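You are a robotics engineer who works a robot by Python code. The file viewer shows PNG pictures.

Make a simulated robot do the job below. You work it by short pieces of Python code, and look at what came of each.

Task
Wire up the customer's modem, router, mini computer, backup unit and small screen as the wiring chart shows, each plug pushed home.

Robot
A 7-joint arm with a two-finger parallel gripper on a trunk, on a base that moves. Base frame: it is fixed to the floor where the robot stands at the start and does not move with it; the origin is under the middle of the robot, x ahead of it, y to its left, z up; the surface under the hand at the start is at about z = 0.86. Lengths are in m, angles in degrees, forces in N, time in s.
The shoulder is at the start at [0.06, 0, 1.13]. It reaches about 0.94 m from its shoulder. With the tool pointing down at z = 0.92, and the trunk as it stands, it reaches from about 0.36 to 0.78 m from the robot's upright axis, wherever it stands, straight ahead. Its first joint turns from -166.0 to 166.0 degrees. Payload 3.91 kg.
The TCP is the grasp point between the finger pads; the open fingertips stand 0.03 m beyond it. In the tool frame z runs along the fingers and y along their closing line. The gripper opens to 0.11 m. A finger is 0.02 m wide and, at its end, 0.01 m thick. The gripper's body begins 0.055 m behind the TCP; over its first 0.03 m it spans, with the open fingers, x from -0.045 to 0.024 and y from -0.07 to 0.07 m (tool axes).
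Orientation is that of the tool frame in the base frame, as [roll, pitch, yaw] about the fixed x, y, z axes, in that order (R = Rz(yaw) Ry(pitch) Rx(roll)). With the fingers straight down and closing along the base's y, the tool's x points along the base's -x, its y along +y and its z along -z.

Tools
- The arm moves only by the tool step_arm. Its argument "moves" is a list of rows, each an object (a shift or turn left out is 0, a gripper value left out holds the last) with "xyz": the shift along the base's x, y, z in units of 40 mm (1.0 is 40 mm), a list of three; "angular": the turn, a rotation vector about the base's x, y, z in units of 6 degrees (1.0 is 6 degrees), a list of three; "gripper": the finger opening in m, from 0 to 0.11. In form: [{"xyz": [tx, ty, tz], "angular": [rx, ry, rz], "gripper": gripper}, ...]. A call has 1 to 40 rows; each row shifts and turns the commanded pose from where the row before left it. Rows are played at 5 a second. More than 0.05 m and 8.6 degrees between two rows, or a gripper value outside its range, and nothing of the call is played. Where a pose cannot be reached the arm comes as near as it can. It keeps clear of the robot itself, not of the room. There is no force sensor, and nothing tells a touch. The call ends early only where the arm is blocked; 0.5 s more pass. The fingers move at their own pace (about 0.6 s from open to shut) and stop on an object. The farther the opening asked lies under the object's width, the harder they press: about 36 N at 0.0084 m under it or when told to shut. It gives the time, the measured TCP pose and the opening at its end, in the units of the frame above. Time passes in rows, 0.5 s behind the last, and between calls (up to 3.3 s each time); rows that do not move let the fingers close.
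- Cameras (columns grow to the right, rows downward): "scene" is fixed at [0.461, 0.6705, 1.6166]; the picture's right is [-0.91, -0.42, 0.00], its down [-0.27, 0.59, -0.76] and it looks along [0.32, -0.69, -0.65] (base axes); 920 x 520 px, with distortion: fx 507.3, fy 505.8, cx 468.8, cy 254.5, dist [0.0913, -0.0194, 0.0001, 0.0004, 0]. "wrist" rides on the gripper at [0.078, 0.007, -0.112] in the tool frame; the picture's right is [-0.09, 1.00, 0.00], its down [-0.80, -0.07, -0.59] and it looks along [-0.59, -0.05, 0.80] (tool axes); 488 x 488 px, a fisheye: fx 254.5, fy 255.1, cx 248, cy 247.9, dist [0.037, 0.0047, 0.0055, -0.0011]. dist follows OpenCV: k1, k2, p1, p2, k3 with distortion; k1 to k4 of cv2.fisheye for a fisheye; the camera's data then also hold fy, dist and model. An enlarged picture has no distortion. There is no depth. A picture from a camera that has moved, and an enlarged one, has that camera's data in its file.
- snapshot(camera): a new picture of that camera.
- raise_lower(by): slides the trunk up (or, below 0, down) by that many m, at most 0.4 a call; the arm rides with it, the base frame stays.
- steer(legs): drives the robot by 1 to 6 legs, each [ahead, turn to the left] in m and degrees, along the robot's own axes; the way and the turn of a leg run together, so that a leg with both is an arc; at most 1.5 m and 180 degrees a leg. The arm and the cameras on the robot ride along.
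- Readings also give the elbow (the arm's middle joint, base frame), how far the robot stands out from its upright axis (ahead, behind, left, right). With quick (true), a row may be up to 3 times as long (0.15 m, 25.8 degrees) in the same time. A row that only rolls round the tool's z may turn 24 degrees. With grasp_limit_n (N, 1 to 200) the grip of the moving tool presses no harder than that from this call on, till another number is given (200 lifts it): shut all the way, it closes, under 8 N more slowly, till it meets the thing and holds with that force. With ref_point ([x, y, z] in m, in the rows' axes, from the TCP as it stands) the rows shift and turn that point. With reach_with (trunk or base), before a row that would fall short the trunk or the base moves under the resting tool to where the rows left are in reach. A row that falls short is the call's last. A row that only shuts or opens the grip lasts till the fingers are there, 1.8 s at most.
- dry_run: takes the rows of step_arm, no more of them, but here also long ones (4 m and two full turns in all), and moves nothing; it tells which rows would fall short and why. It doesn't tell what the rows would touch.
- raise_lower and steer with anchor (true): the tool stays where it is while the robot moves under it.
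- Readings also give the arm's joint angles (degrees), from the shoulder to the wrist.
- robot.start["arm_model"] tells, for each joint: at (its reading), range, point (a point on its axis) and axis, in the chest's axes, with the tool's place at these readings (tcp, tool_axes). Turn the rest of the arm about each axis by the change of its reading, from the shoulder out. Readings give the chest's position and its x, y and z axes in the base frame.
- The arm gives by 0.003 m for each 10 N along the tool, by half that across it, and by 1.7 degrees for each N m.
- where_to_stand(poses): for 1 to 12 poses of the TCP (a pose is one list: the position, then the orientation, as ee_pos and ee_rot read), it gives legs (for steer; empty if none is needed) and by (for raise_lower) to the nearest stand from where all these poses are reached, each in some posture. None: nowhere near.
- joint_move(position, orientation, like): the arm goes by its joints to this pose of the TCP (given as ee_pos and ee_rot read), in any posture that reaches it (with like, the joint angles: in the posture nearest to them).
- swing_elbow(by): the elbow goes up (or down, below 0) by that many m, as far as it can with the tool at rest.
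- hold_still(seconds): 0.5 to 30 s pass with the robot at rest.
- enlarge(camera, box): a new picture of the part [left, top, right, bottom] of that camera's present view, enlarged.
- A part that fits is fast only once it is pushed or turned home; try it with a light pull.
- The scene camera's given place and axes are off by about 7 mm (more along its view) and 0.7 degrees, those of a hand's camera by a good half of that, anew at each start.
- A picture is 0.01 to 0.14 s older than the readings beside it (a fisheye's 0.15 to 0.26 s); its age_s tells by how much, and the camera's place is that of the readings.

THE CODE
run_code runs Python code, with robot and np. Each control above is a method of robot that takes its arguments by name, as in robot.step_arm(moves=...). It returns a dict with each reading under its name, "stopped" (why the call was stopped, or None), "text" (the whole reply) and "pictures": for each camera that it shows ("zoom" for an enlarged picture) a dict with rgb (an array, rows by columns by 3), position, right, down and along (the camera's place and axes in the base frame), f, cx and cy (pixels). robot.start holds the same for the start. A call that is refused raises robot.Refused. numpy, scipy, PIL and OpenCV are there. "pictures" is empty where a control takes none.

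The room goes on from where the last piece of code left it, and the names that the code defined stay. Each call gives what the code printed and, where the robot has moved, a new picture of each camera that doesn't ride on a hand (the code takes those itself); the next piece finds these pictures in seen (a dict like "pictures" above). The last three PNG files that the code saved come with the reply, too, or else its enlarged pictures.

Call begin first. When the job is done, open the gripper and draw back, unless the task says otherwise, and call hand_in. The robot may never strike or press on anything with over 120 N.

Request:
begin()

```text
The code runs in /workdir/runs/start0.
t: 0.0
ee_pos: [0.5001, -0.076, 1.2279]
ee_rot: [-180.0, 0.1, 179.9]
gripper_width: 0.1101
joint angles: [15.1, 9.7, 6.1, 97.4, -1.1, 73.0, -8.7]
elbow: [0.162, -0.0204, 1.4981]
trunk travel left (down, up): [-0.575, 0.035]
robot x, y, heading: [-0.0005, 0.0002, 0.3]
stands out: [0.545, 0.25, 0.258, 0.258]
chest position: [-0.0, -0.0003, 1.1307]
chest axes: [[1.0, 0.0, 0.0], [0.0, 1.0, -0.0001], [0.0, 0.0001, 1.0]]
at 0 s; pictures: scene
```

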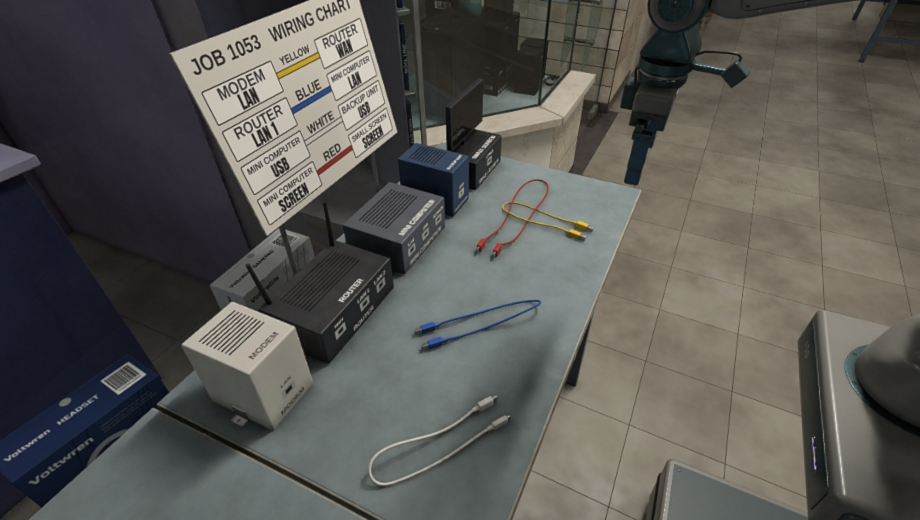

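```python
import os, json
from PIL import Image
print(robot.start.keys())
print({k:v for k,v in robot.start.items() if k not in('pictures',)})
def save(p,name):
    Image.fromarray(p['rgb']).save(name)
r=robot.enlarge(camera='scene',box=[160,0,410,240]); save(r['pictures']['zoom'],'a.png'); print({k:v for k,v in r['pictures']['zoom'].items() if k!='rgb'}, r['pictures']['zoom']['rgb'].shape)
r=robot.enlarge(camera='scene',box=[240,220,440,430]); save(r['pictures']['zoom'],'b.png')
r=robot.snapshot(camera='wrist'); save(r['pictures']['wrist'],'c.png');print({k:v for k,v in r['pictures']['wrist'].items() if k!='rgb'})
print(r['text'])
```

```text
dict_keys(['stopped', 'text', 't', 'ee_pos', 'ee_rot', 'gripper_width', 'joint angles', 'elbow', 'trunk travel left (down, up)', 'robot x, y, heading', 'stands out', 'chest position', 'chest axes', 'pictures', 'arm_model'])
{'stopped': None, 'text': 't: 0.0\nee_pos: [0.5001, -0.076, 1.2279]\nee_rot: [-180.0, 0.1, 179.9]\ngripper_width: 0.1101\njoint angles: [15.1, 9.7, 6.1, 97.4, -1.1, 73.0, -8.7]\nelbow: [0.162, -0.0204, 1.4981]\ntrunk travel left (down, up): [-0.575, 0.035]\nrobot x, y, heading: [-0.0005, 0.0002, 0.3]\nstands out: [0.545, 0.25, 0.258, 0.258]\nchest position: [-0.0, -0.0003, 1.1307]\nchest axes: [[1.0, 0.0, 0.0], [0.0, 1.0, -0.0001], [0.0, 0.0001, 1.0]]', 't': 0.0, 'ee_pos': [0.5001, -0.076, 1.2279], 'ee_rot': [-180.0, 0.1, 179.9], 'gripper_width': 0.1101, 'joint angles': [15.1, 9.7, 6.1, 97.4, -1.1, 73.0, -8.7], 'elbow': [0.162, -0.0204, 1.4981], 'trunk travel left (down, up)': [-0.575, 0.035], 'robot x, y, heading': [-0.0005, 0.0002, 0.3], 'stands out': [0.545, 0.25, 0.258, 0.258], 'chest position': [-0.0, -0.0003, 1.1307], 'chest axes': [[1.0, 0.0, 0.0], [0.0, 1.0, -0.0001], [0.0, 0.0001, 1.0]], 'arm_model': {'at':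 [15.05, 9.68, 6.08, 97.38, -1.06, 73.0, -8.75], 'range': [[-164.0, 164.0], [-84.0, 118.0], [-147.0, 147.0], [2.0, 147.0], [-164.0, 164.0], [-115.0, 115.0], [-172.0, 172.0]], 'point': [[0.06, 0.0, -0.1599], [0.06, -0.0001, 0.0001], [0.0785, -0.005, 0.1124], [0.1585, -0.0224, 0.3683], [0.2751, -0.0411, 0.3717], [0.5001, -0.0757, 0.3022], [0.5001, -0.0757, 0.2322]], 'axis': [[0.0, 0.0001, -1.0], [0.2597, 0.9657, 0.0001], [0.1624, -0.0437, 0.9858], [0.1575, 0.9874, 0.0179], [0.9452, -0.1455, -0.2924], [0.1522, 0.9884, 0.0001], [0.0001, 0.0001, -1.0]], 'slides': [False, False, False, False, False, False, False], 'tcp': [0.5001, -0.0757, 0.0972], 'tool_axes': [[-1.0, 0.0001, -0.0001], [0.0001, 1.0, 0.0001], [0.0001, 0.0001, -1.0]]}}
{'position': array([0.461 , 0.6705, 1.6166]), 'right': array([-0.909 , -0.4168,  0.    ]), 'down': array([-0.2696,  0.5881, -0.7626]), 'along': array([ 0.3178, -0.6932, -0.6469]), 'f': 1114.1, 'cx': 852.7, 'cy': 548.5, 'age_s': 0.027} (518, 920, 3)
{'position': array([ 0.4222, -0.0698,  1.3393]), 'right': array([ 8.720e-02,  9.962e-01, -4.000e-04]), 'down': array([ 0.8013, -0.0699,  0.5942]), 'along': array([ 0.5919, -0.0521, -0.8044]), 'f': 254.5, 'cx': 248.0, 'cy': 247.9, 'fy': 255.1, 'dist': array([ 0.037 ,  0.0047,  0.0055, -0.0011]), 'model': 'fisheye', 'age_s': 0.197}
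taken
at 0 s; pictures: a.png, b.png, c.png
```

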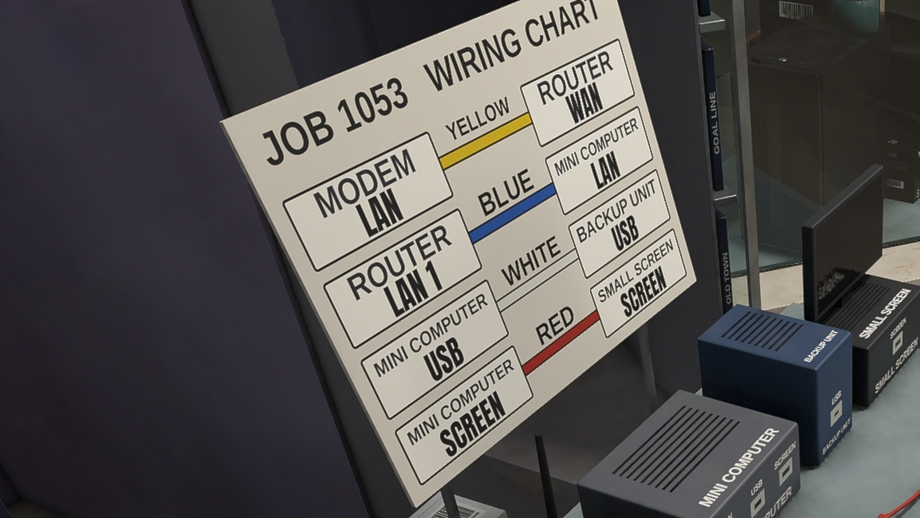

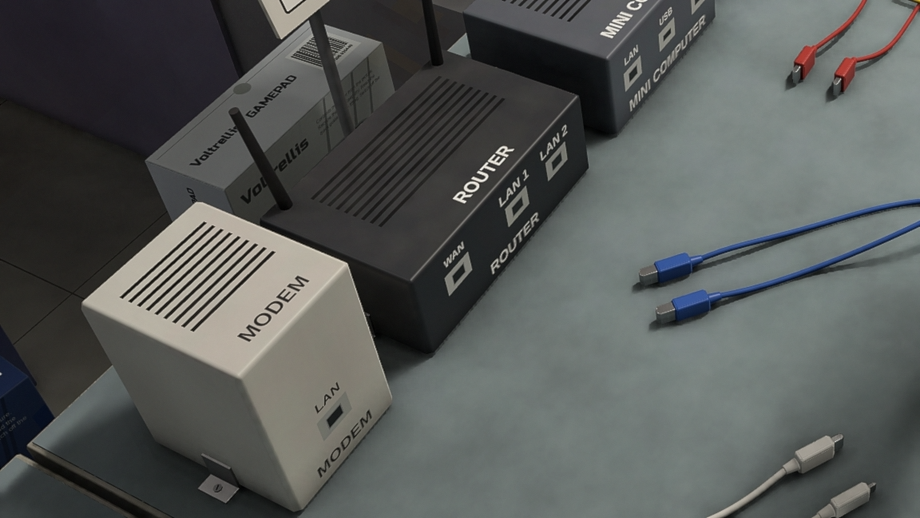

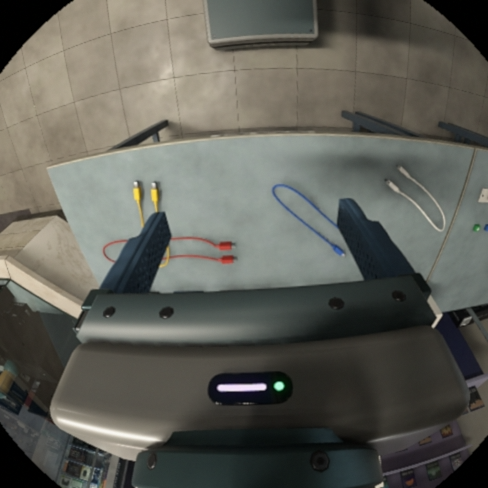

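```python
r=robot.enlarge(camera='scene',box=[390,120,520,280]); save(r['pictures']['zoom'],'a.png')
r=robot.enlarge(camera='scene',box=[455,170,610,270]); save(r['pictures']['zoom'],'b.png')
r=robot.enlarge(camera='scene',box=[350,280,570,500]); save(r['pictures']['zoom'],'c.png')
print({k:v for k,v in robot.start['pictures']['scene'].items() if k!='rgb'})
```

```text
{'position': array([0.461 , 0.6705, 1.6166]), 'right': array([-0.909 , -0.4168,  0.    ]), 'down': array([-0.2696,  0.5881, -0.7626]), 'along': array([ 0.3178, -0.6932, -0.6469]), 'f': 507.3, 'cx': 468.8, 'cy': 254.5, 'fy': 505.8, 'dist': array([ 0.0913, -0.0194,  0.0001,  0.0004,  0.    ]), 'model': 'radial', 'age_s': 0.027}
at 0 s; pictures: a.png, b.png, c.png
```

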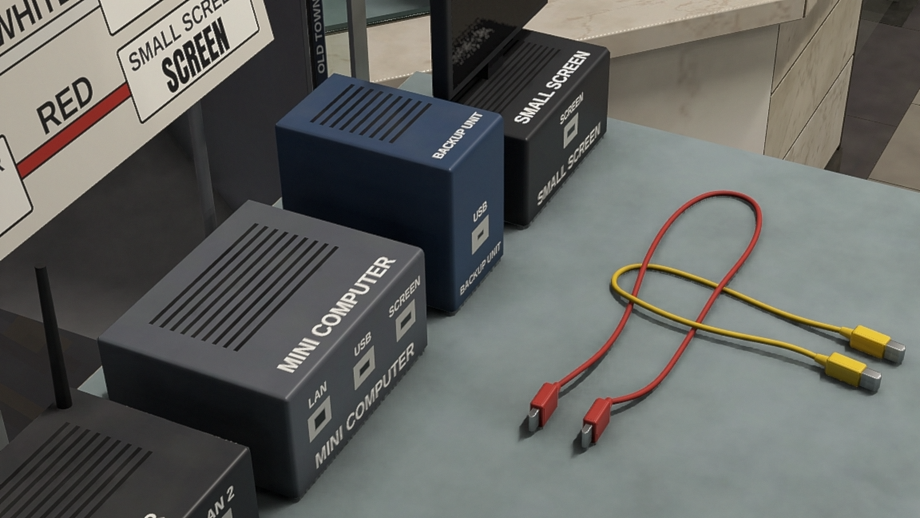

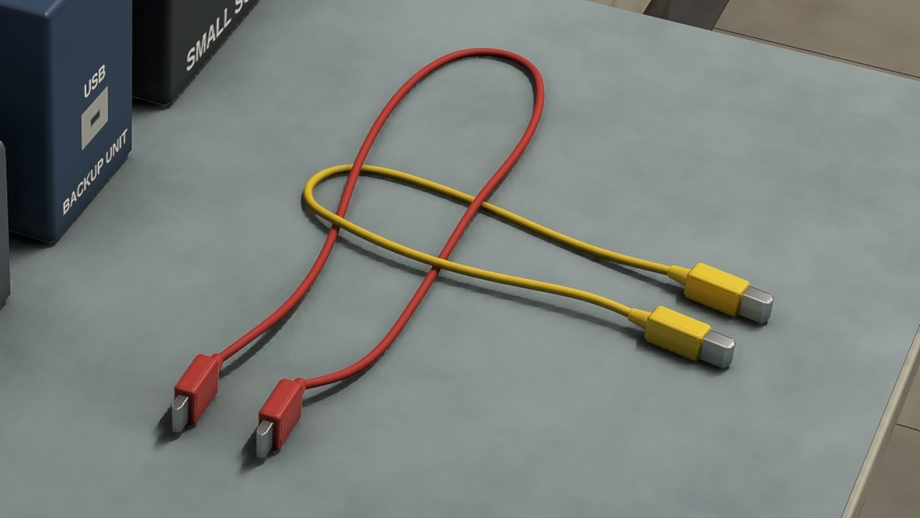

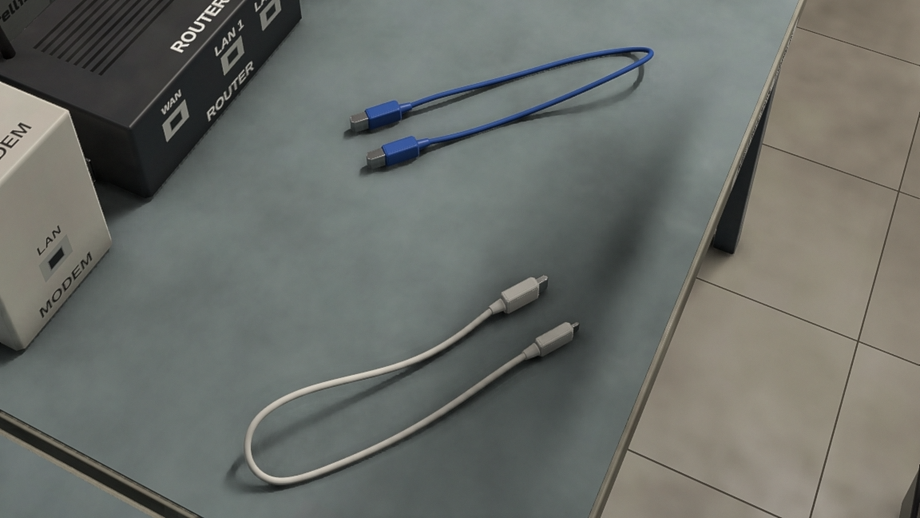

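```python
import cv2
from scipy.spatial.transform import Rotation as Rot
np.set_printoptions(precision=4,suppress=True,linewidth=150)
def ray(p,u,v):
    fy=p.get('fy',p['f'])
    K=np.array([[p['f'],0,p['cx']],[0,fy,p['cy']],[0,0,1.]])
    pt=np.array([[[u,v]]],float)
    if p.get('model')=='fisheye':
        x,y=cv2.fisheye.undistortPoints(pt,K,np.array(p['dist']))[0,0]
    elif p.get('model')=='radial':
        x,y=cv2.undistortPoints(pt,K,np.array(p['dist']))[0,0]
    else:
        x,y=(u-p['cx'])/p['f'],(v-p['cy'])/fy
    d=x*np.array(p['right'])+y*np.array(p['down'])+np.array(p['along'])
    return np.array(p['position']),d/np.linalg.norm(d)
def proj(p,X):
    X=np.atleast_2d(X)-np.array(p['position'])
    c=np.stack([X@np.array(p['right']),X@np.array(p['down']),X@np.array(p['along'])],1)
    fy=p.get('fy',p['f'])
    K=np.array([[p['f'],0,p['cx']],[0,fy,p['cy']],[0,0,1.]])
    if p.get('model')=='fisheye':
        return cv2.fisheye.projectPoints(c[None],np.zeros(3),np.zeros(3),K,np.array(p['dist']))[0][0]
    if p.get('model')=='radial':
        return cv2.projectPoints(c,np.zeros(3),np.zeros(3),K,np.array(p['dist']))[0][:,0]
    return np.stack([p['cx']+p['f']*c[:,0]/c[:,2],p['cy']+fy*c[:,1]/c[:,2]],1)
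def onz(p,u,v,z=0.86):
    o,d=ray(p,u,v); return o+d*(z-o[2])/d[2]
def onplane(p,u,v,P,n):
    o,d=ray(p,u,v); return o+d*((np.array(P)-o)@n)/(d@n)
def tri(obs):
    A=np.zeros((3,3));b=np.zeros(3);rs=[ray(*o) for o in obs]
    for o,d in rs:
        M=np.eye(3)-np.outer(d,d);A+=M;b+=M@o
    X=np.linalg.solve(A,b)
    return X,np.array([np.linalg.norm(np.cross(X-o,d)) for o,d in rs])
S0=robot.start['pictures']['scene']
for n,(u,v) in dict(modemL=(273,430),modemR=(313,385),routerL=(329,362),routerR=(394,291),pcL=(404,274),pcR=(445,230),bkL=(453,217),bkR=(468,198),scL=(475,189),scR=(500,162),
  red1=(481,246),red2=(496,250),y1=(582,226),y2=(575,234),b1=(427,329),b2=(433,344),w1=(485,403),w2=(499,422),tabc=(641,190),tabe=(513,519),tab3=(156,407)).items():
    print(n,onz(S0,u,v))
```

```text
modemL [0.9368 0.3897 0.86  ]
modemR [0.933  0.2952 0.86  ]
routerL [0.9381 0.2433 0.86  ]
routerR [0.9269 0.0349 0.86  ]
pcL [ 0.9347 -0.0203  0.86  ]
pcR [ 0.9243 -0.2004  0.86  ]
bkL [ 0.9301 -0.2571  0.86  ]
bkR [ 0.9314 -0.3505  0.86  ]
scL [ 0.9323 -0.398   0.86  ]
scR [ 0.9246 -0.5599  0.86  ]
red1 [ 0.8195 -0.1804  0.86  ]
red2 [ 0.7819 -0.1814  0.86  ]
y1 [ 0.6252 -0.3548  0.86  ]
y2 [ 0.6319 -0.3166  0.86  ]
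b1 [0.8128 0.0997 0.86  ]
b2 [0.7846 0.1281 0.86  ]
w1 [0.6442 0.2047 0.86  ]
w2 [0.6094 0.2277 0.86  ]
tabc [ 0.5253 -0.5757  0.86  ]
tabe [0.536 0.358 0.86 ]
tab3 [1.1407 0.432  0.86  ]
at 0 s; pictures: none, as the robot has not moved
```

```python
W0=robot.snapshot(camera='wrist')['pictures']['wrist']
print(tri([(W0,209,42),(S0,668,462)]))
print(onz(S0,575,385,0.0), onz(S0,820,312,1.0))
def Rtool(tilt=0,yaw=0,roll=0):
    # tool leaning so that fingers point forward by tilt; roll about the horizontal forward axis; yaw about z
    R0=np.diag([-1.,1,-1])
    return Rot.from_euler('z',yaw,degrees=True).as_matrix()@Rot.from_euler('x',roll,degrees=True).as_matrix()@Rot.from_euler('y',-tilt,degrees=True).as_matrix()@R0
def rpy(R): return Rot.from_matrix(R).as_euler('xyz',degrees=True)
def Rof(e): return Rot.from_euler('xyz',e,degrees=True).as_matrix()
print(Rtool(35))
def P(p,R): return [float(x) for x in list(p)+list(rpy(R))]
poses=[P([0.90,0.34,0.92],Rtool(35)),P([0.90,-0.48,0.92],Rtool(35)),P([0.90,-0.05,0.92],Rtool(35))]
print(robot.where_to_stand(poses=poses)['text'])
poses+= [P([0.63,-0.33,0.89],Rtool(35,180)),P([0.63,0.2,0.89],Rtool(35,-130)),P([0.8,-0.18,0.89],Rtool(35,90))]
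print(robot.where_to_stand(poses=poses)['text'])
r=robot.enlarge(camera='scene',box=[600,0,780,200]); save(r['pictures']['zoom'],'a.png')
```

```text
(array([ 0.2561, -0.1994,  0.2788]), array([0.0114, 0.0114]))
[ 0.5773 -0.5382  0.    ] [ 0.1928 -0.095   1.    ]
[[-0.8192  0.      0.5736]
 [ 0.      1.      0.    ]
 [-0.5736  0.     -0.8192]]
legs: [[0.0, -14.0], [0.3092, 0.0], [0.0, 14.0]]
by: 0.0
legs: [[0.0, -14.0], [0.3092, 0.0], [0.0, 14.0]]
by: 0.0
at 0 s; pictures: scene, a.png
```

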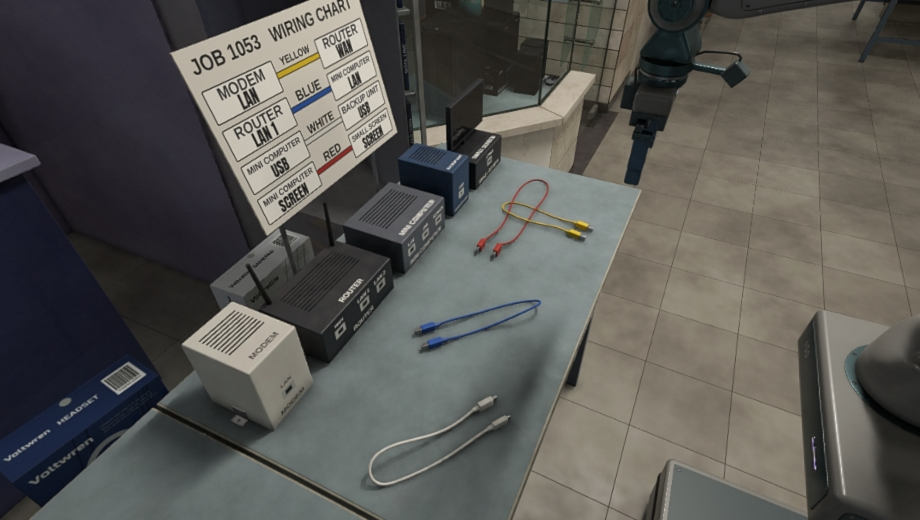

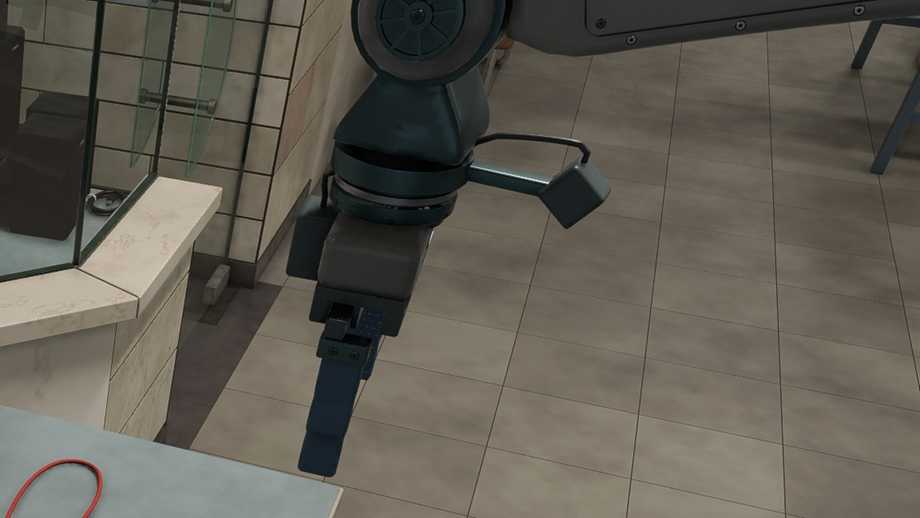

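```python
r=robot.steer(legs=[[0,-16],[0.26,0],[0,15.7]]); print(r['text'])
last=r
def cur():
    return np.array(last['ee_pos']),Rof(last['ee_rot'])
def rows_between(p0,R0,p1,R1,step=0.03,astep=7,grip=None):
    dp=np.array(p1)-p0; rv=Rot.from_matrix(R1@R0.T).as_rotvec(degrees=True)
    n=int(max(1,np.ceil(np.linalg.norm(dp)/step),np.ceil(np.linalg.norm(rv)/astep)))
    row={'xyz':[float(x) for x in dp/n/0.04],'angular':[float(x) for x in rv/n/6]}
    if grip is not None: row['gripper']=float(grip)
    return [dict(row) for _ in range(n)]
def status():
    print('t',last['t'],'pos',last['ee_pos'],'rot',last['ee_rot'],'w',last['gripper_width'],'q',last['joint angles'],'stopped',last['stopped'])
def dry(p1,R1):
    p0,R0=cur(); print(robot.dry_run(moves=rows_between(p0,R0,p1,R1,0.04,8)[:40])['text'])
dry([0.72,-0.07,1.05],Rtool(35))
```

```text
t: 3.9
ee_pos: [0.7503, -0.1476, 1.2268]
ee_rot: [-180.0, 0.1, 179.8]
gripper_width: 0.1101
joint angles: [15.0, 9.6, 6.1, 97.4, -1.1, 73.0, -8.7]
elbow: [0.4124, -0.0938, 1.496]
trunk travel left (down, up): [-0.575, 0.035]
robot x, y, heading: [0.2503, -0.0758, 0.0]
stands out: [0.545, 0.25, 0.258, 0.258]
chest position: [0.2512, -0.0715, 1.1297]
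chest axes: [[1.0, -0.0007, 0.0], [0.0007, 1.0, -0.0001], [0.0, 0.0001, 1.0]]
every row is in reach
at 4 s; pictures: scene
```

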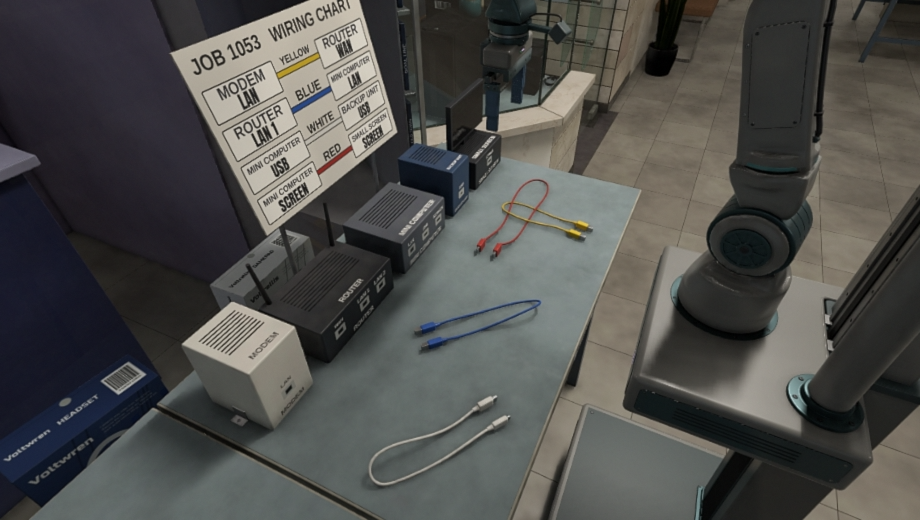

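```python
def goto(p1,R1=None,step=0.03,astep=7,grip=None,quiet=False,**kw):
    global last
    p0,R0=cur()
    if R1 is None: R1=R0
    rows=rows_between(p0,R0,p1,R1,step,astep,grip)
    while rows:
        last=robot.step_arm(moves=rows[:40],**kw); rows=rows[40:]
        if last['stopped']: break
    p,R=cur()
    err=np.array(p1)-p; ae=Rot.from_matrix(R1@R.T).as_rotvec(degrees=True)
    if not quiet or last['stopped']:
        print('pos',p,'err mm',np.round(err*1000,1),'aerr',np.round(ae,2),'w',last['gripper_width'],'q',last['joint angles'],'STOP '+str(last['stopped']) if last['stopped'] else '')
    return last
def grip(w,n=1,**kw):
    global last
    last=robot.step_arm(moves=[{'gripper':w}]*n,**kw); print('w',last['gripper_width'],last['ee_pos'],last['stopped'] or '')
PICS={}
def snap(name=None,cam='wrist'):
    r=robot.snapshot(camera=cam); p=r['pictures'][cam]; p['tcp'],p['R']=cur()
    if name: PICS[name]=p; save(p,name+'.png')
    return p
def zoom(box,name=None,cam='wrist'):
    r=robot.enlarge(camera=cam,box=[int(round(b)) for b in box]); p=r['pictures']['zoom']; p['tcp'],p['R']=cur(); p['cam']=cam
    if name: PICS[name]=p; save(p,name+'.png')
    return p
goto([0.82,-0.11,0.97],Rtool(35))
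print(last['text'])
w=snap('w1')
print(proj(w,[[0.93,-0.11,0.9]]))
z=zoom([100,160,400,360],'z1'); print({k:v for k,v in z.items() if k!='rgb'}, z['rgb'].shape)
```

```text
pos [ 0.8219 -0.1109  0.9705] err mm [-1.9  0.9 -0.5] aerr [ 0.08 -0.1   0.06] w 0.1101 q [12.4, 29.4, 8.1, 126.8, 1.6, -10.7, -8.2] 
t: 6.2
ee_pos: [0.8219, -0.1109, 0.9705]
ee_rot: [-179.9, 34.9, 180.0]
gripper_width: 0.1101
joint angles: [12.4, 29.4, 8.1, 126.8, 1.6, -10.7, -8.2]
elbow: [0.5269, -0.1134, 1.4423]
joints allow a turn about the tool's z of: [300.0, -290.0]
trunk travel left (down, up): [-0.575, 0.035]
robot x, y, heading: [0.2503, -0.0758, -0.1]
stands out: [0.596, 0.25, 0.258, 0.258]
chest position: [0.2509, -0.0717, 1.1298]
chest axes: [[1.0, -0.0011, 0.0003], [0.0011, 1.0, 0.0001], [-0.0003, -0.0001, 1.0]]
[[252.6007 212.1809]]
{'position': array([ 0.6949, -0.1028,  1.018 ]), 'right': array([0.0746, 0.9961, 0.0477]), 'down': array([ 0.3166, -0.0691,  0.946 ]), 'along': array([ 0.9456, -0.0555, -0.3206]), 'f': 347.0, 'cx': 239.8, 'cy': 222.3, 'age_s': 0.195, 'tcp': array([ 0.8219, -0.1109,  0.9705]), 'R': array([[-0.8202,  0.001 ,  0.5721],
       [ 0.    ,  1.    , -0.0017],
       [-0.5721, -0.0014, -0.8202]]), 'cam': 'wrist'} (488, 488, 3)
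at 6 s; pictures: scene, w1.png, z1.png
```

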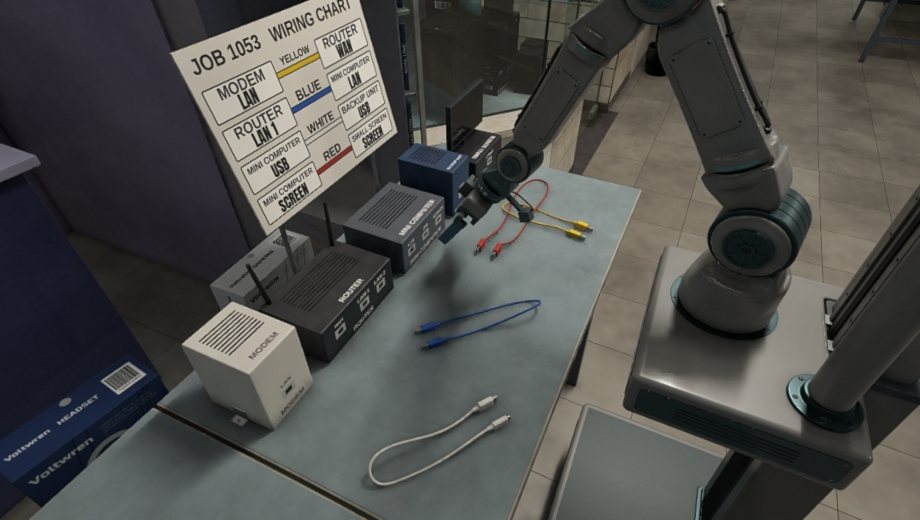

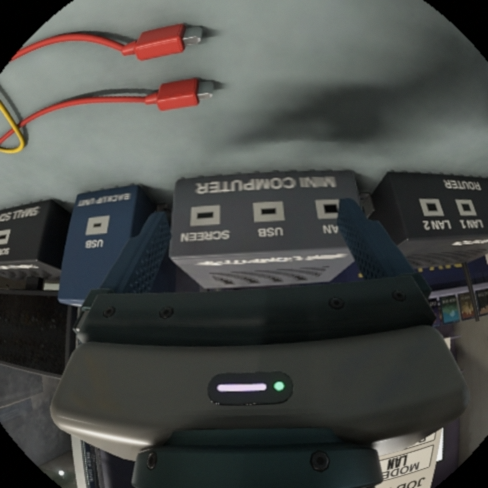

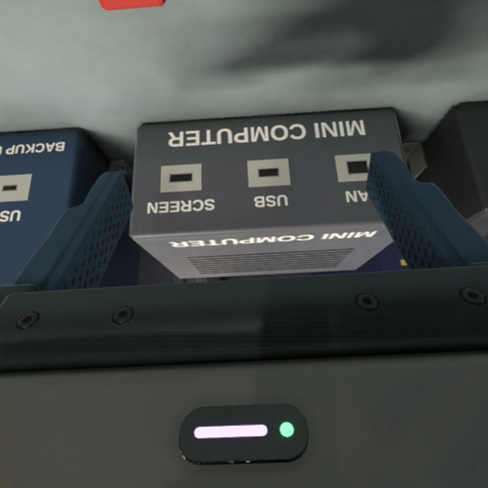

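```python
def mosaic(ims,name,cols=None,scale=1,rot=False):
    ims=[i['rgb'] if isinstance(i,dict) else i for i in ims]
    if rot: ims=[i[::-1,::-1] for i in ims]
    if scale!=1: ims=[cv2.resize(i,None,fx=scale,fy=scale,interpolation=cv2.INTER_CUBIC) for i in ims]
    cols=cols or len(ims); h=max(i.shape[0] for i in ims); w=max(i.shape[1] for i in ims)
    rows=(len(ims)+cols-1)//cols
    M=np.zeros((rows*h,cols*w,3),np.uint8)
    for k,i in enumerate(ims): M[(k//cols)*h:(k//cols)*h+i.shape[0],(k%cols)*w:(k%cols)*w+i.shape[1]]=i
    Image.fromarray(M).save(name)
def zc(u,v,h=40,cam='wrist'):
    return zoom([u-h,v-h,u+h,v+h],cam=cam)
a=zc(205,215);b=zc(268,212);c=zc(180,65,50);d=zc(97,226)
mosaic([a,b,c,d],'m.png',2)
print(a['f'],a['cx'],a['cy'],a['along'])
```

```text
1463.3 505.1 444.2 [ 0.9456 -0.0555 -0.3206]
at 6 s; pictures: m.png
```

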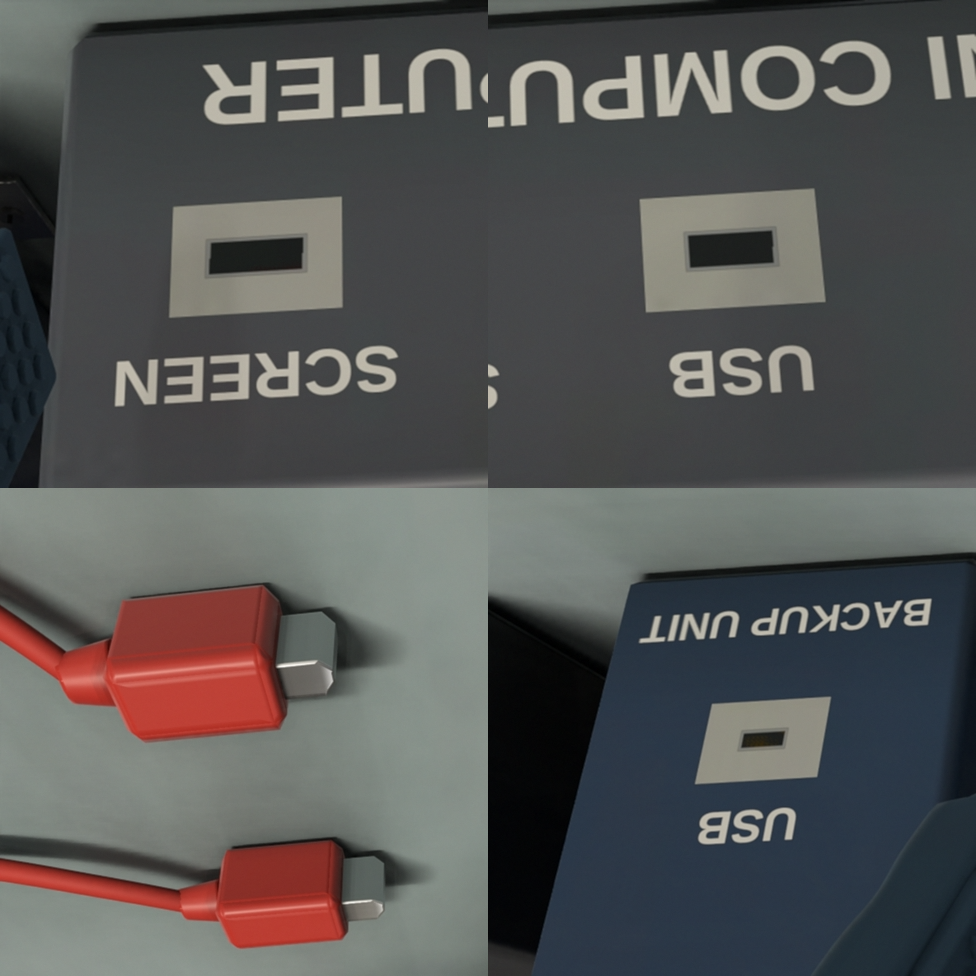

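```python
def zat(X,h=40,cam='wrist'):
    w=snap(cam=cam); u,v=proj(w,X)[0]
    H,W=w['rgb'].shape[:2]
    if cam=='wrist':
        u=np.clip(u,h,W-h); v=np.clip(v,h,H-h); return zoom([u-h,v-h,u+h,v+h])
    hx=h*920/520; u=np.clip(u,hx,W-hx); v=np.clip(v,h,H-h)
    return zoom([u-hx,v-h,u+hx,v+h],cam='scene')
w1=PICS['w1']
for u,v in [(205,215),(268,212),(329,209),(97,226),(432,207),(467,207),(4,237)]:
    print(onplane(w1,u,v,[0.93,0,0],np.array([1.,0,0])))
goto([0.86,-0.11,0.93],Rtool(42))
w=snap('w2')
ims=[zat([0.93,y,0.90],20) for y in (-0.158,-0.108,-0.06)]
mosaic(ims,'m.png',3,rot=True)
```

```text
[ 0.93   -0.16    0.8987]
[ 0.93   -0.0942  0.9011]
[ 0.93   -0.0301  0.9018]
[ 0.93   -0.2959  0.8976]
[0.93   0.1001 0.9039]
[0.93   0.1588 0.9047]
[ 0.93   -0.492   0.8932]
pos [ 0.8608 -0.1093  0.9301] err mm [-0.8 -0.7 -0.1] aerr [-0.   0.1 -0.4] w 0.1101 q [12.6, 39.1, 8.7, 123.0, -0.1, -23.6, -8.3]
at 7 s; pictures: scene, w2.png, m.png
```

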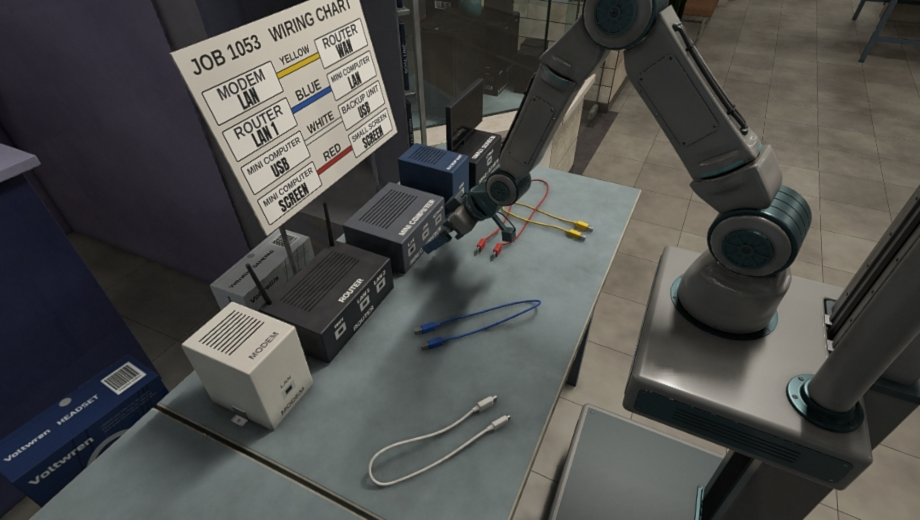

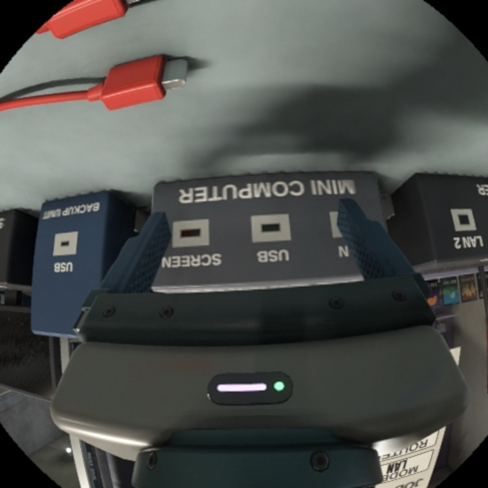

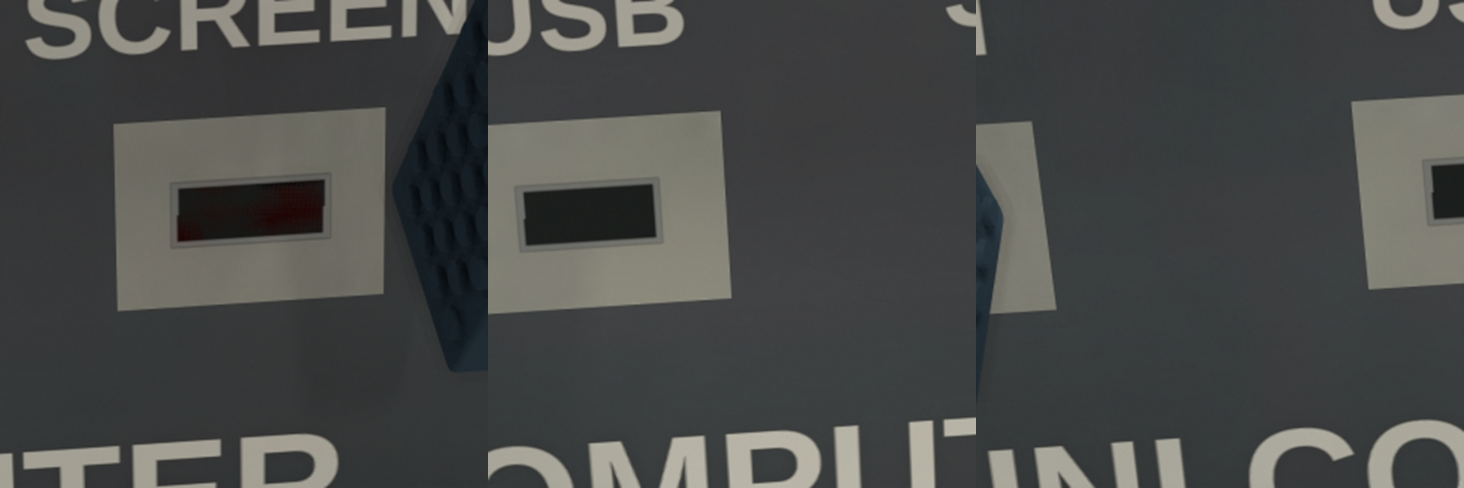

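```python
from scipy.ndimage import map_coordinates, gaussian_filter
from scipy.optimize import least_squares
def fit_edge(g,a,b,half=5,n=30,margin=0.12,sign=0):
    a=np.array(a,float);b=np.array(b,float);t=(b-a)/np.linalg.norm(b-a);nrm=np.array([-t[1],t[0]])
    s=np.arange(-half,half+0.01,0.25);pts=[];st=[]
    for f in np.linspace(margin,1-margin,n):
        c=a+(b-a)*f;xy=c+s[:,None]*nrm
        pr=map_coordinates(g,[xy[:,1],xy[:,0]],order=1,mode='nearest');d=np.gradient(pr)
        d=np.abs(d) if sign==0 else np.clip(d*sign,0,None)
        k=np.argmax(d);lo=max(0,k-6);hi=min(len(s),k+7);wt=np.clip(d[lo:hi]-0.3*d[k],0,None)
        if wt.sum()<=0: continue
        pts.append(c+nrm*(wt@s[lo:hi])/wt.sum());st.append(d[k])
    pts=np.array(pts);keep=np.ones(len(pts),bool)
    for _ in range(3):
        m=pts[keep].mean(0);_,_,V=np.linalg.svd(pts[keep]-m);e=(pts-m)@V[1]
        keep=np.abs(e)<max(0.5,2*np.median(np.abs(e)))
    return m,V[0],np.sqrt(np.mean(e**2))
def inter(l1,l2):
    t=np.linalg.solve(np.array([l1[1],-l2[1]]).T,l2[0]-l1[0]);return l1[0]+t[0]*l1[1]
def refine_quad(p,q,half=5):
    g=gaussian_filter(p['rgb'].astype(float).mean(2),0.8)
    for h in (half,3):
        L=[fit_edge(g,q[i],q[(i+1)%4],h) for i in range(4)]
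        q=np.array([inter(L[i-1],L[i]) for i in range(4)])
    return q,max(l[2] for l in L)
def find_plate(p,X):
    # corners ordered: (+y,+z),(-y,+z),(-y,-z),(+y,-z)
    g=cv2.GaussianBlur(p['rgb'].mean(2).astype(np.uint8),(0,0),1.2)
    ed=cv2.Canny(g,10,25); ed=cv2.dilate(ed,np.ones((3,3),np.uint8))
    cs,_=cv2.findContours(ed,cv2.RETR_LIST,cv2.CHAIN_APPROX_SIMPLE)
    X=np.array(X); C=proj(p,[X+np.array([0,a*0.014,b*0.011]) for a,b in((1,1),(-1,1),(-1,-1),(1,-1))])
    A0=cv2.contourArea(C.astype(np.float32));best=None
    for c in cs:
        h=cv2.convexHull(c); A=cv2.contourArea(h)
        if not 0.55*A0<A<1.6*A0: continue
        ap=cv2.approxPolyDP(h,0.03*cv2.arcLength(h,True),True)
        if len(ap)!=4 or cv2.contourArea(ap)<0.9*A: continue
        q=ap[:,0].astype(float); d=np.linalg.norm(q.mean(0)-C.mean(0))
        if best is None or d<best[0]: best=(d,q)
    if best is None: return None,9
    q=best[1]; off=q.mean(0)-C.mean(0)
    q=np.array([q[np.argmin(np.linalg.norm(q-off-c,axis=1))] for c in C])
    if len({tuple(x) for x in q})<4: return None,9
    return refine_quad(p,q)
PORT={'pcS':np.array([0.93,-0.16,0.90]),'pcU':np.array([0.93,-0.0945,0.90]),'pcL':np.array([0.93,-0.03,0.90]),'bk':np.array([0.93,-0.296,0.90]),
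      'sc':np.array([0.93,-0.485,0.90]),'rL2':np.array([0.93,0.10,0.90]),'rL1':np.array([0.93,0.16,0.90]),'rW':np.array([0.93,0.22,0.90]),'mo':np.array([0.93,0.345,0.90])}
OBS=[]
def observe(names,show=False,h=38):
    ims=[]
    for n in names:
        z=zat(PORT[n],h); q,e=find_plate(z,PORT[n])
        im=z['rgb'].copy()
        if q is not None and e<0.8:
            OBS.append((n,z,q))
            for c in q: cv2.circle(im,tuple(int(round(x)) for x in c),3,(255,0,0),1)
        print(n,'ok' if q is not None and e<0.8 else 'FAIL',round(e,2),end='; ')
        ims.append(im)
    print()
    return ims
ims=observe(['pcS','pcU','bk','rL2'])
mosaic(ims,'m.png',4,rot=True)
```

```text
pcS ok 0.1; pcU ok 0.08; bk ok 0.04; rL2 ok 0.03;
at 7 s; pictures: m.png
```

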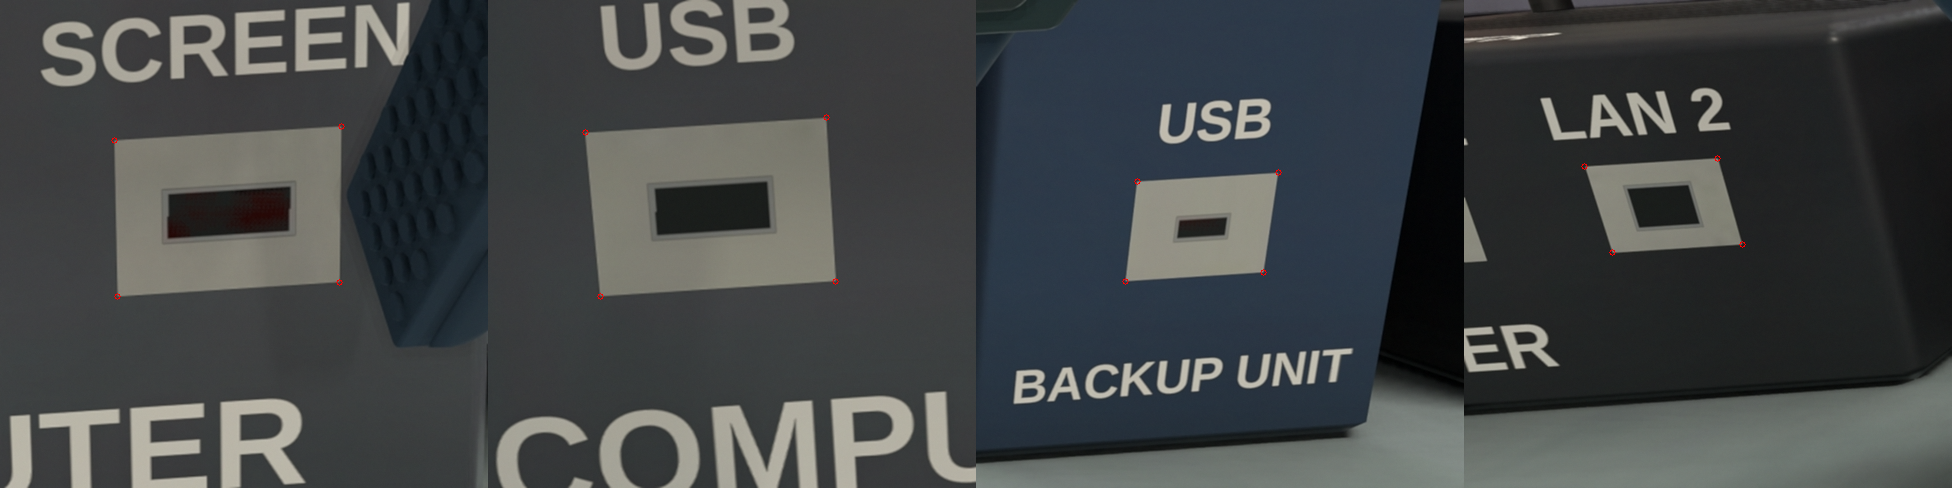

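```python
def visible(X,w=None):
    w=w or snap(); u,v=proj(w,X)[0]
    if np.hypot(u-248,v-248)>205 or v>270: return False
    # fingers (open)
    if v>185 and (85<u<185 or 322<u<435): return False
    return True
def obs_all():
    w=snap(); return observe([n for n in PORT if visible(PORT[n],w)])
views=[([0.84,-0.10,0.99],Rtool(20,0,0)),
       ([0.85,-0.10,0.97],Rtool(35,35,0)),
       ([0.85,-0.10,0.99],Rtool(35,-35,0)),
       ([0.85,-0.10,0.99],Rtool(35,0,30)),
       ([0.85,-0.10,0.99],Rtool(35,0,-30)),
       ([0.85,-0.10,1.02],Rtool(10,0,0)),
       ([0.86,-0.03,0.95],Rtool(40,0,0)),
       ([0.86,0.10,0.95],Rtool(35,0,0)),
       ([0.86,0.17,0.95],Rtool(35,0,0)),
       ([0.86,0.23,0.95],Rtool(35,0,0)),
       ([0.86,0.34,0.95],Rtool(35,0,0)),]
allim=[]
for p,R in views:
    goto(p,R); last=robot.hold_still(seconds=0.5)
    allim+=obs_all()
print(len(OBS))
mosaic(allim[-12:],'m.png',4,scale=0.7,rot=True)
```

```text
pos [ 0.8375 -0.099   0.9901] err mm [ 2.5 -1.  -0.1] aerr [0.19 0.1  0.57] w 0.1101 q [2.5, 29.4, -0.9, 114.3, 4.3, 16.3, -6.8] 
pcS ok 0.07; pcU ok 0.08; pcL FAIL 1.94; 
pos [ 0.8481 -0.1032  0.9702] err mm [ 1.9  3.2 -0.2] aerr [ 0.27  0.19 -0.17] w 0.1098 q [46.5, 42.9, 43.2, 115.9, -5.7, 7.0, -47.5] 
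pcS ok 0.04; pcU ok 0.1; pcL ok 0.08; 
pos [ 0.853  -0.0977  0.9896] err mm [-3.  -2.3  0.4] aerr [-0.48  0.46 -0.66] w 0.1098 q [-43.3, 41.8, -48.6, 117.1, 55.3, 8.0, -8.6] 
pcS ok 0.08; pcU ok 0.05; pcL ok 0.03; 
pos [ 0.8489 -0.0999  0.9895] err mm [ 1.1 -0.1  0.5] aerr [ 0.18  0.06 -0.21] w 0.1098 q [57.2, 47.9, 54.2, 119.1, 6.7, 1.1, -20.7] 
pcU ok 0.04; pcL ok 0.03; rL2 ok 0.04; rL1 ok 0.03; 
pos [ 0.8511 -0.1001  0.9915] err mm [-1.1  0.1 -1.5] aerr [0.11 0.27 0.01] w 0.1098 q [-46.1, 43.0, -47.9, 121.2, 32.9, -5.6, -27.4] 
pcS ok 0.03; pcU ok 0.03; bk ok 0.03; 
pos [ 0.8497 -0.0992  1.0201] err mm [ 0.3 -0.8 -0.1] aerr [ 0.1  -0.    0.02] w 0.1098 q [-25.9, 36.4, -39.1, 103.6, 35.7, 41.7, -31.5] 
pcS ok 0.08; pcU ok 0.09; pcL ok 0.08; 
pos [ 0.861  -0.0321  0.9505] err mm [-1.   2.1 -0.5] aerr [ 0.  -0.1 -0.1] w 0.1098 q [18.1, 39.4, 28.3, 122.1, 40.7, -25.3, -46.0] 
pcL ok 0.08; rL1 ok 0.03; 
pos [0.8582 0.102  0.9484] err mm [ 1.8 -2.   1.6] aerr [-0.08 -0.1   0.04] w 0.1098 q [-4.9, 39.9, 21.4, 113.8, 73.4, -24.3, -61.8] 
pcU ok 0.03; rL2 ok 0.09; rL1 ok 0.07; 
pos [0.8601 0.1694 0.9497] err mm [-0.1  0.6  0.3] aerr [ 0.16 -0.3   0.31] w 0.1098 q [-12.2, 42.7, 22.2, 107.0, 86.3, -28.6, -70.0] 
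pcL ok 0.04; rL1 FAIL 1.18; rW ok 0.07; 
pos [0.8597 0.23   0.9519] err mm [ 0.3  0.  -1.9] aerr [-0.16  0.1   0.19] w 0.1098 q [-17.4, 46.2, 24.2, 100.2, 92.4, -33.6, -73.4] 
rW ok 0.1; 
pos [0.8596 0.3415 0.9483] err mm [ 0.4 -1.5  1.7] aerr [ 0.08 -0.1  -0.24] w 0.1098 q [-26.1, 55.2, 28.2, 83.1, 101.1, -43.7, -81.9] 
rL1 ok 0.04; mo ok 0.1; 
32
at 30 s; pictures: scene, m.png
```

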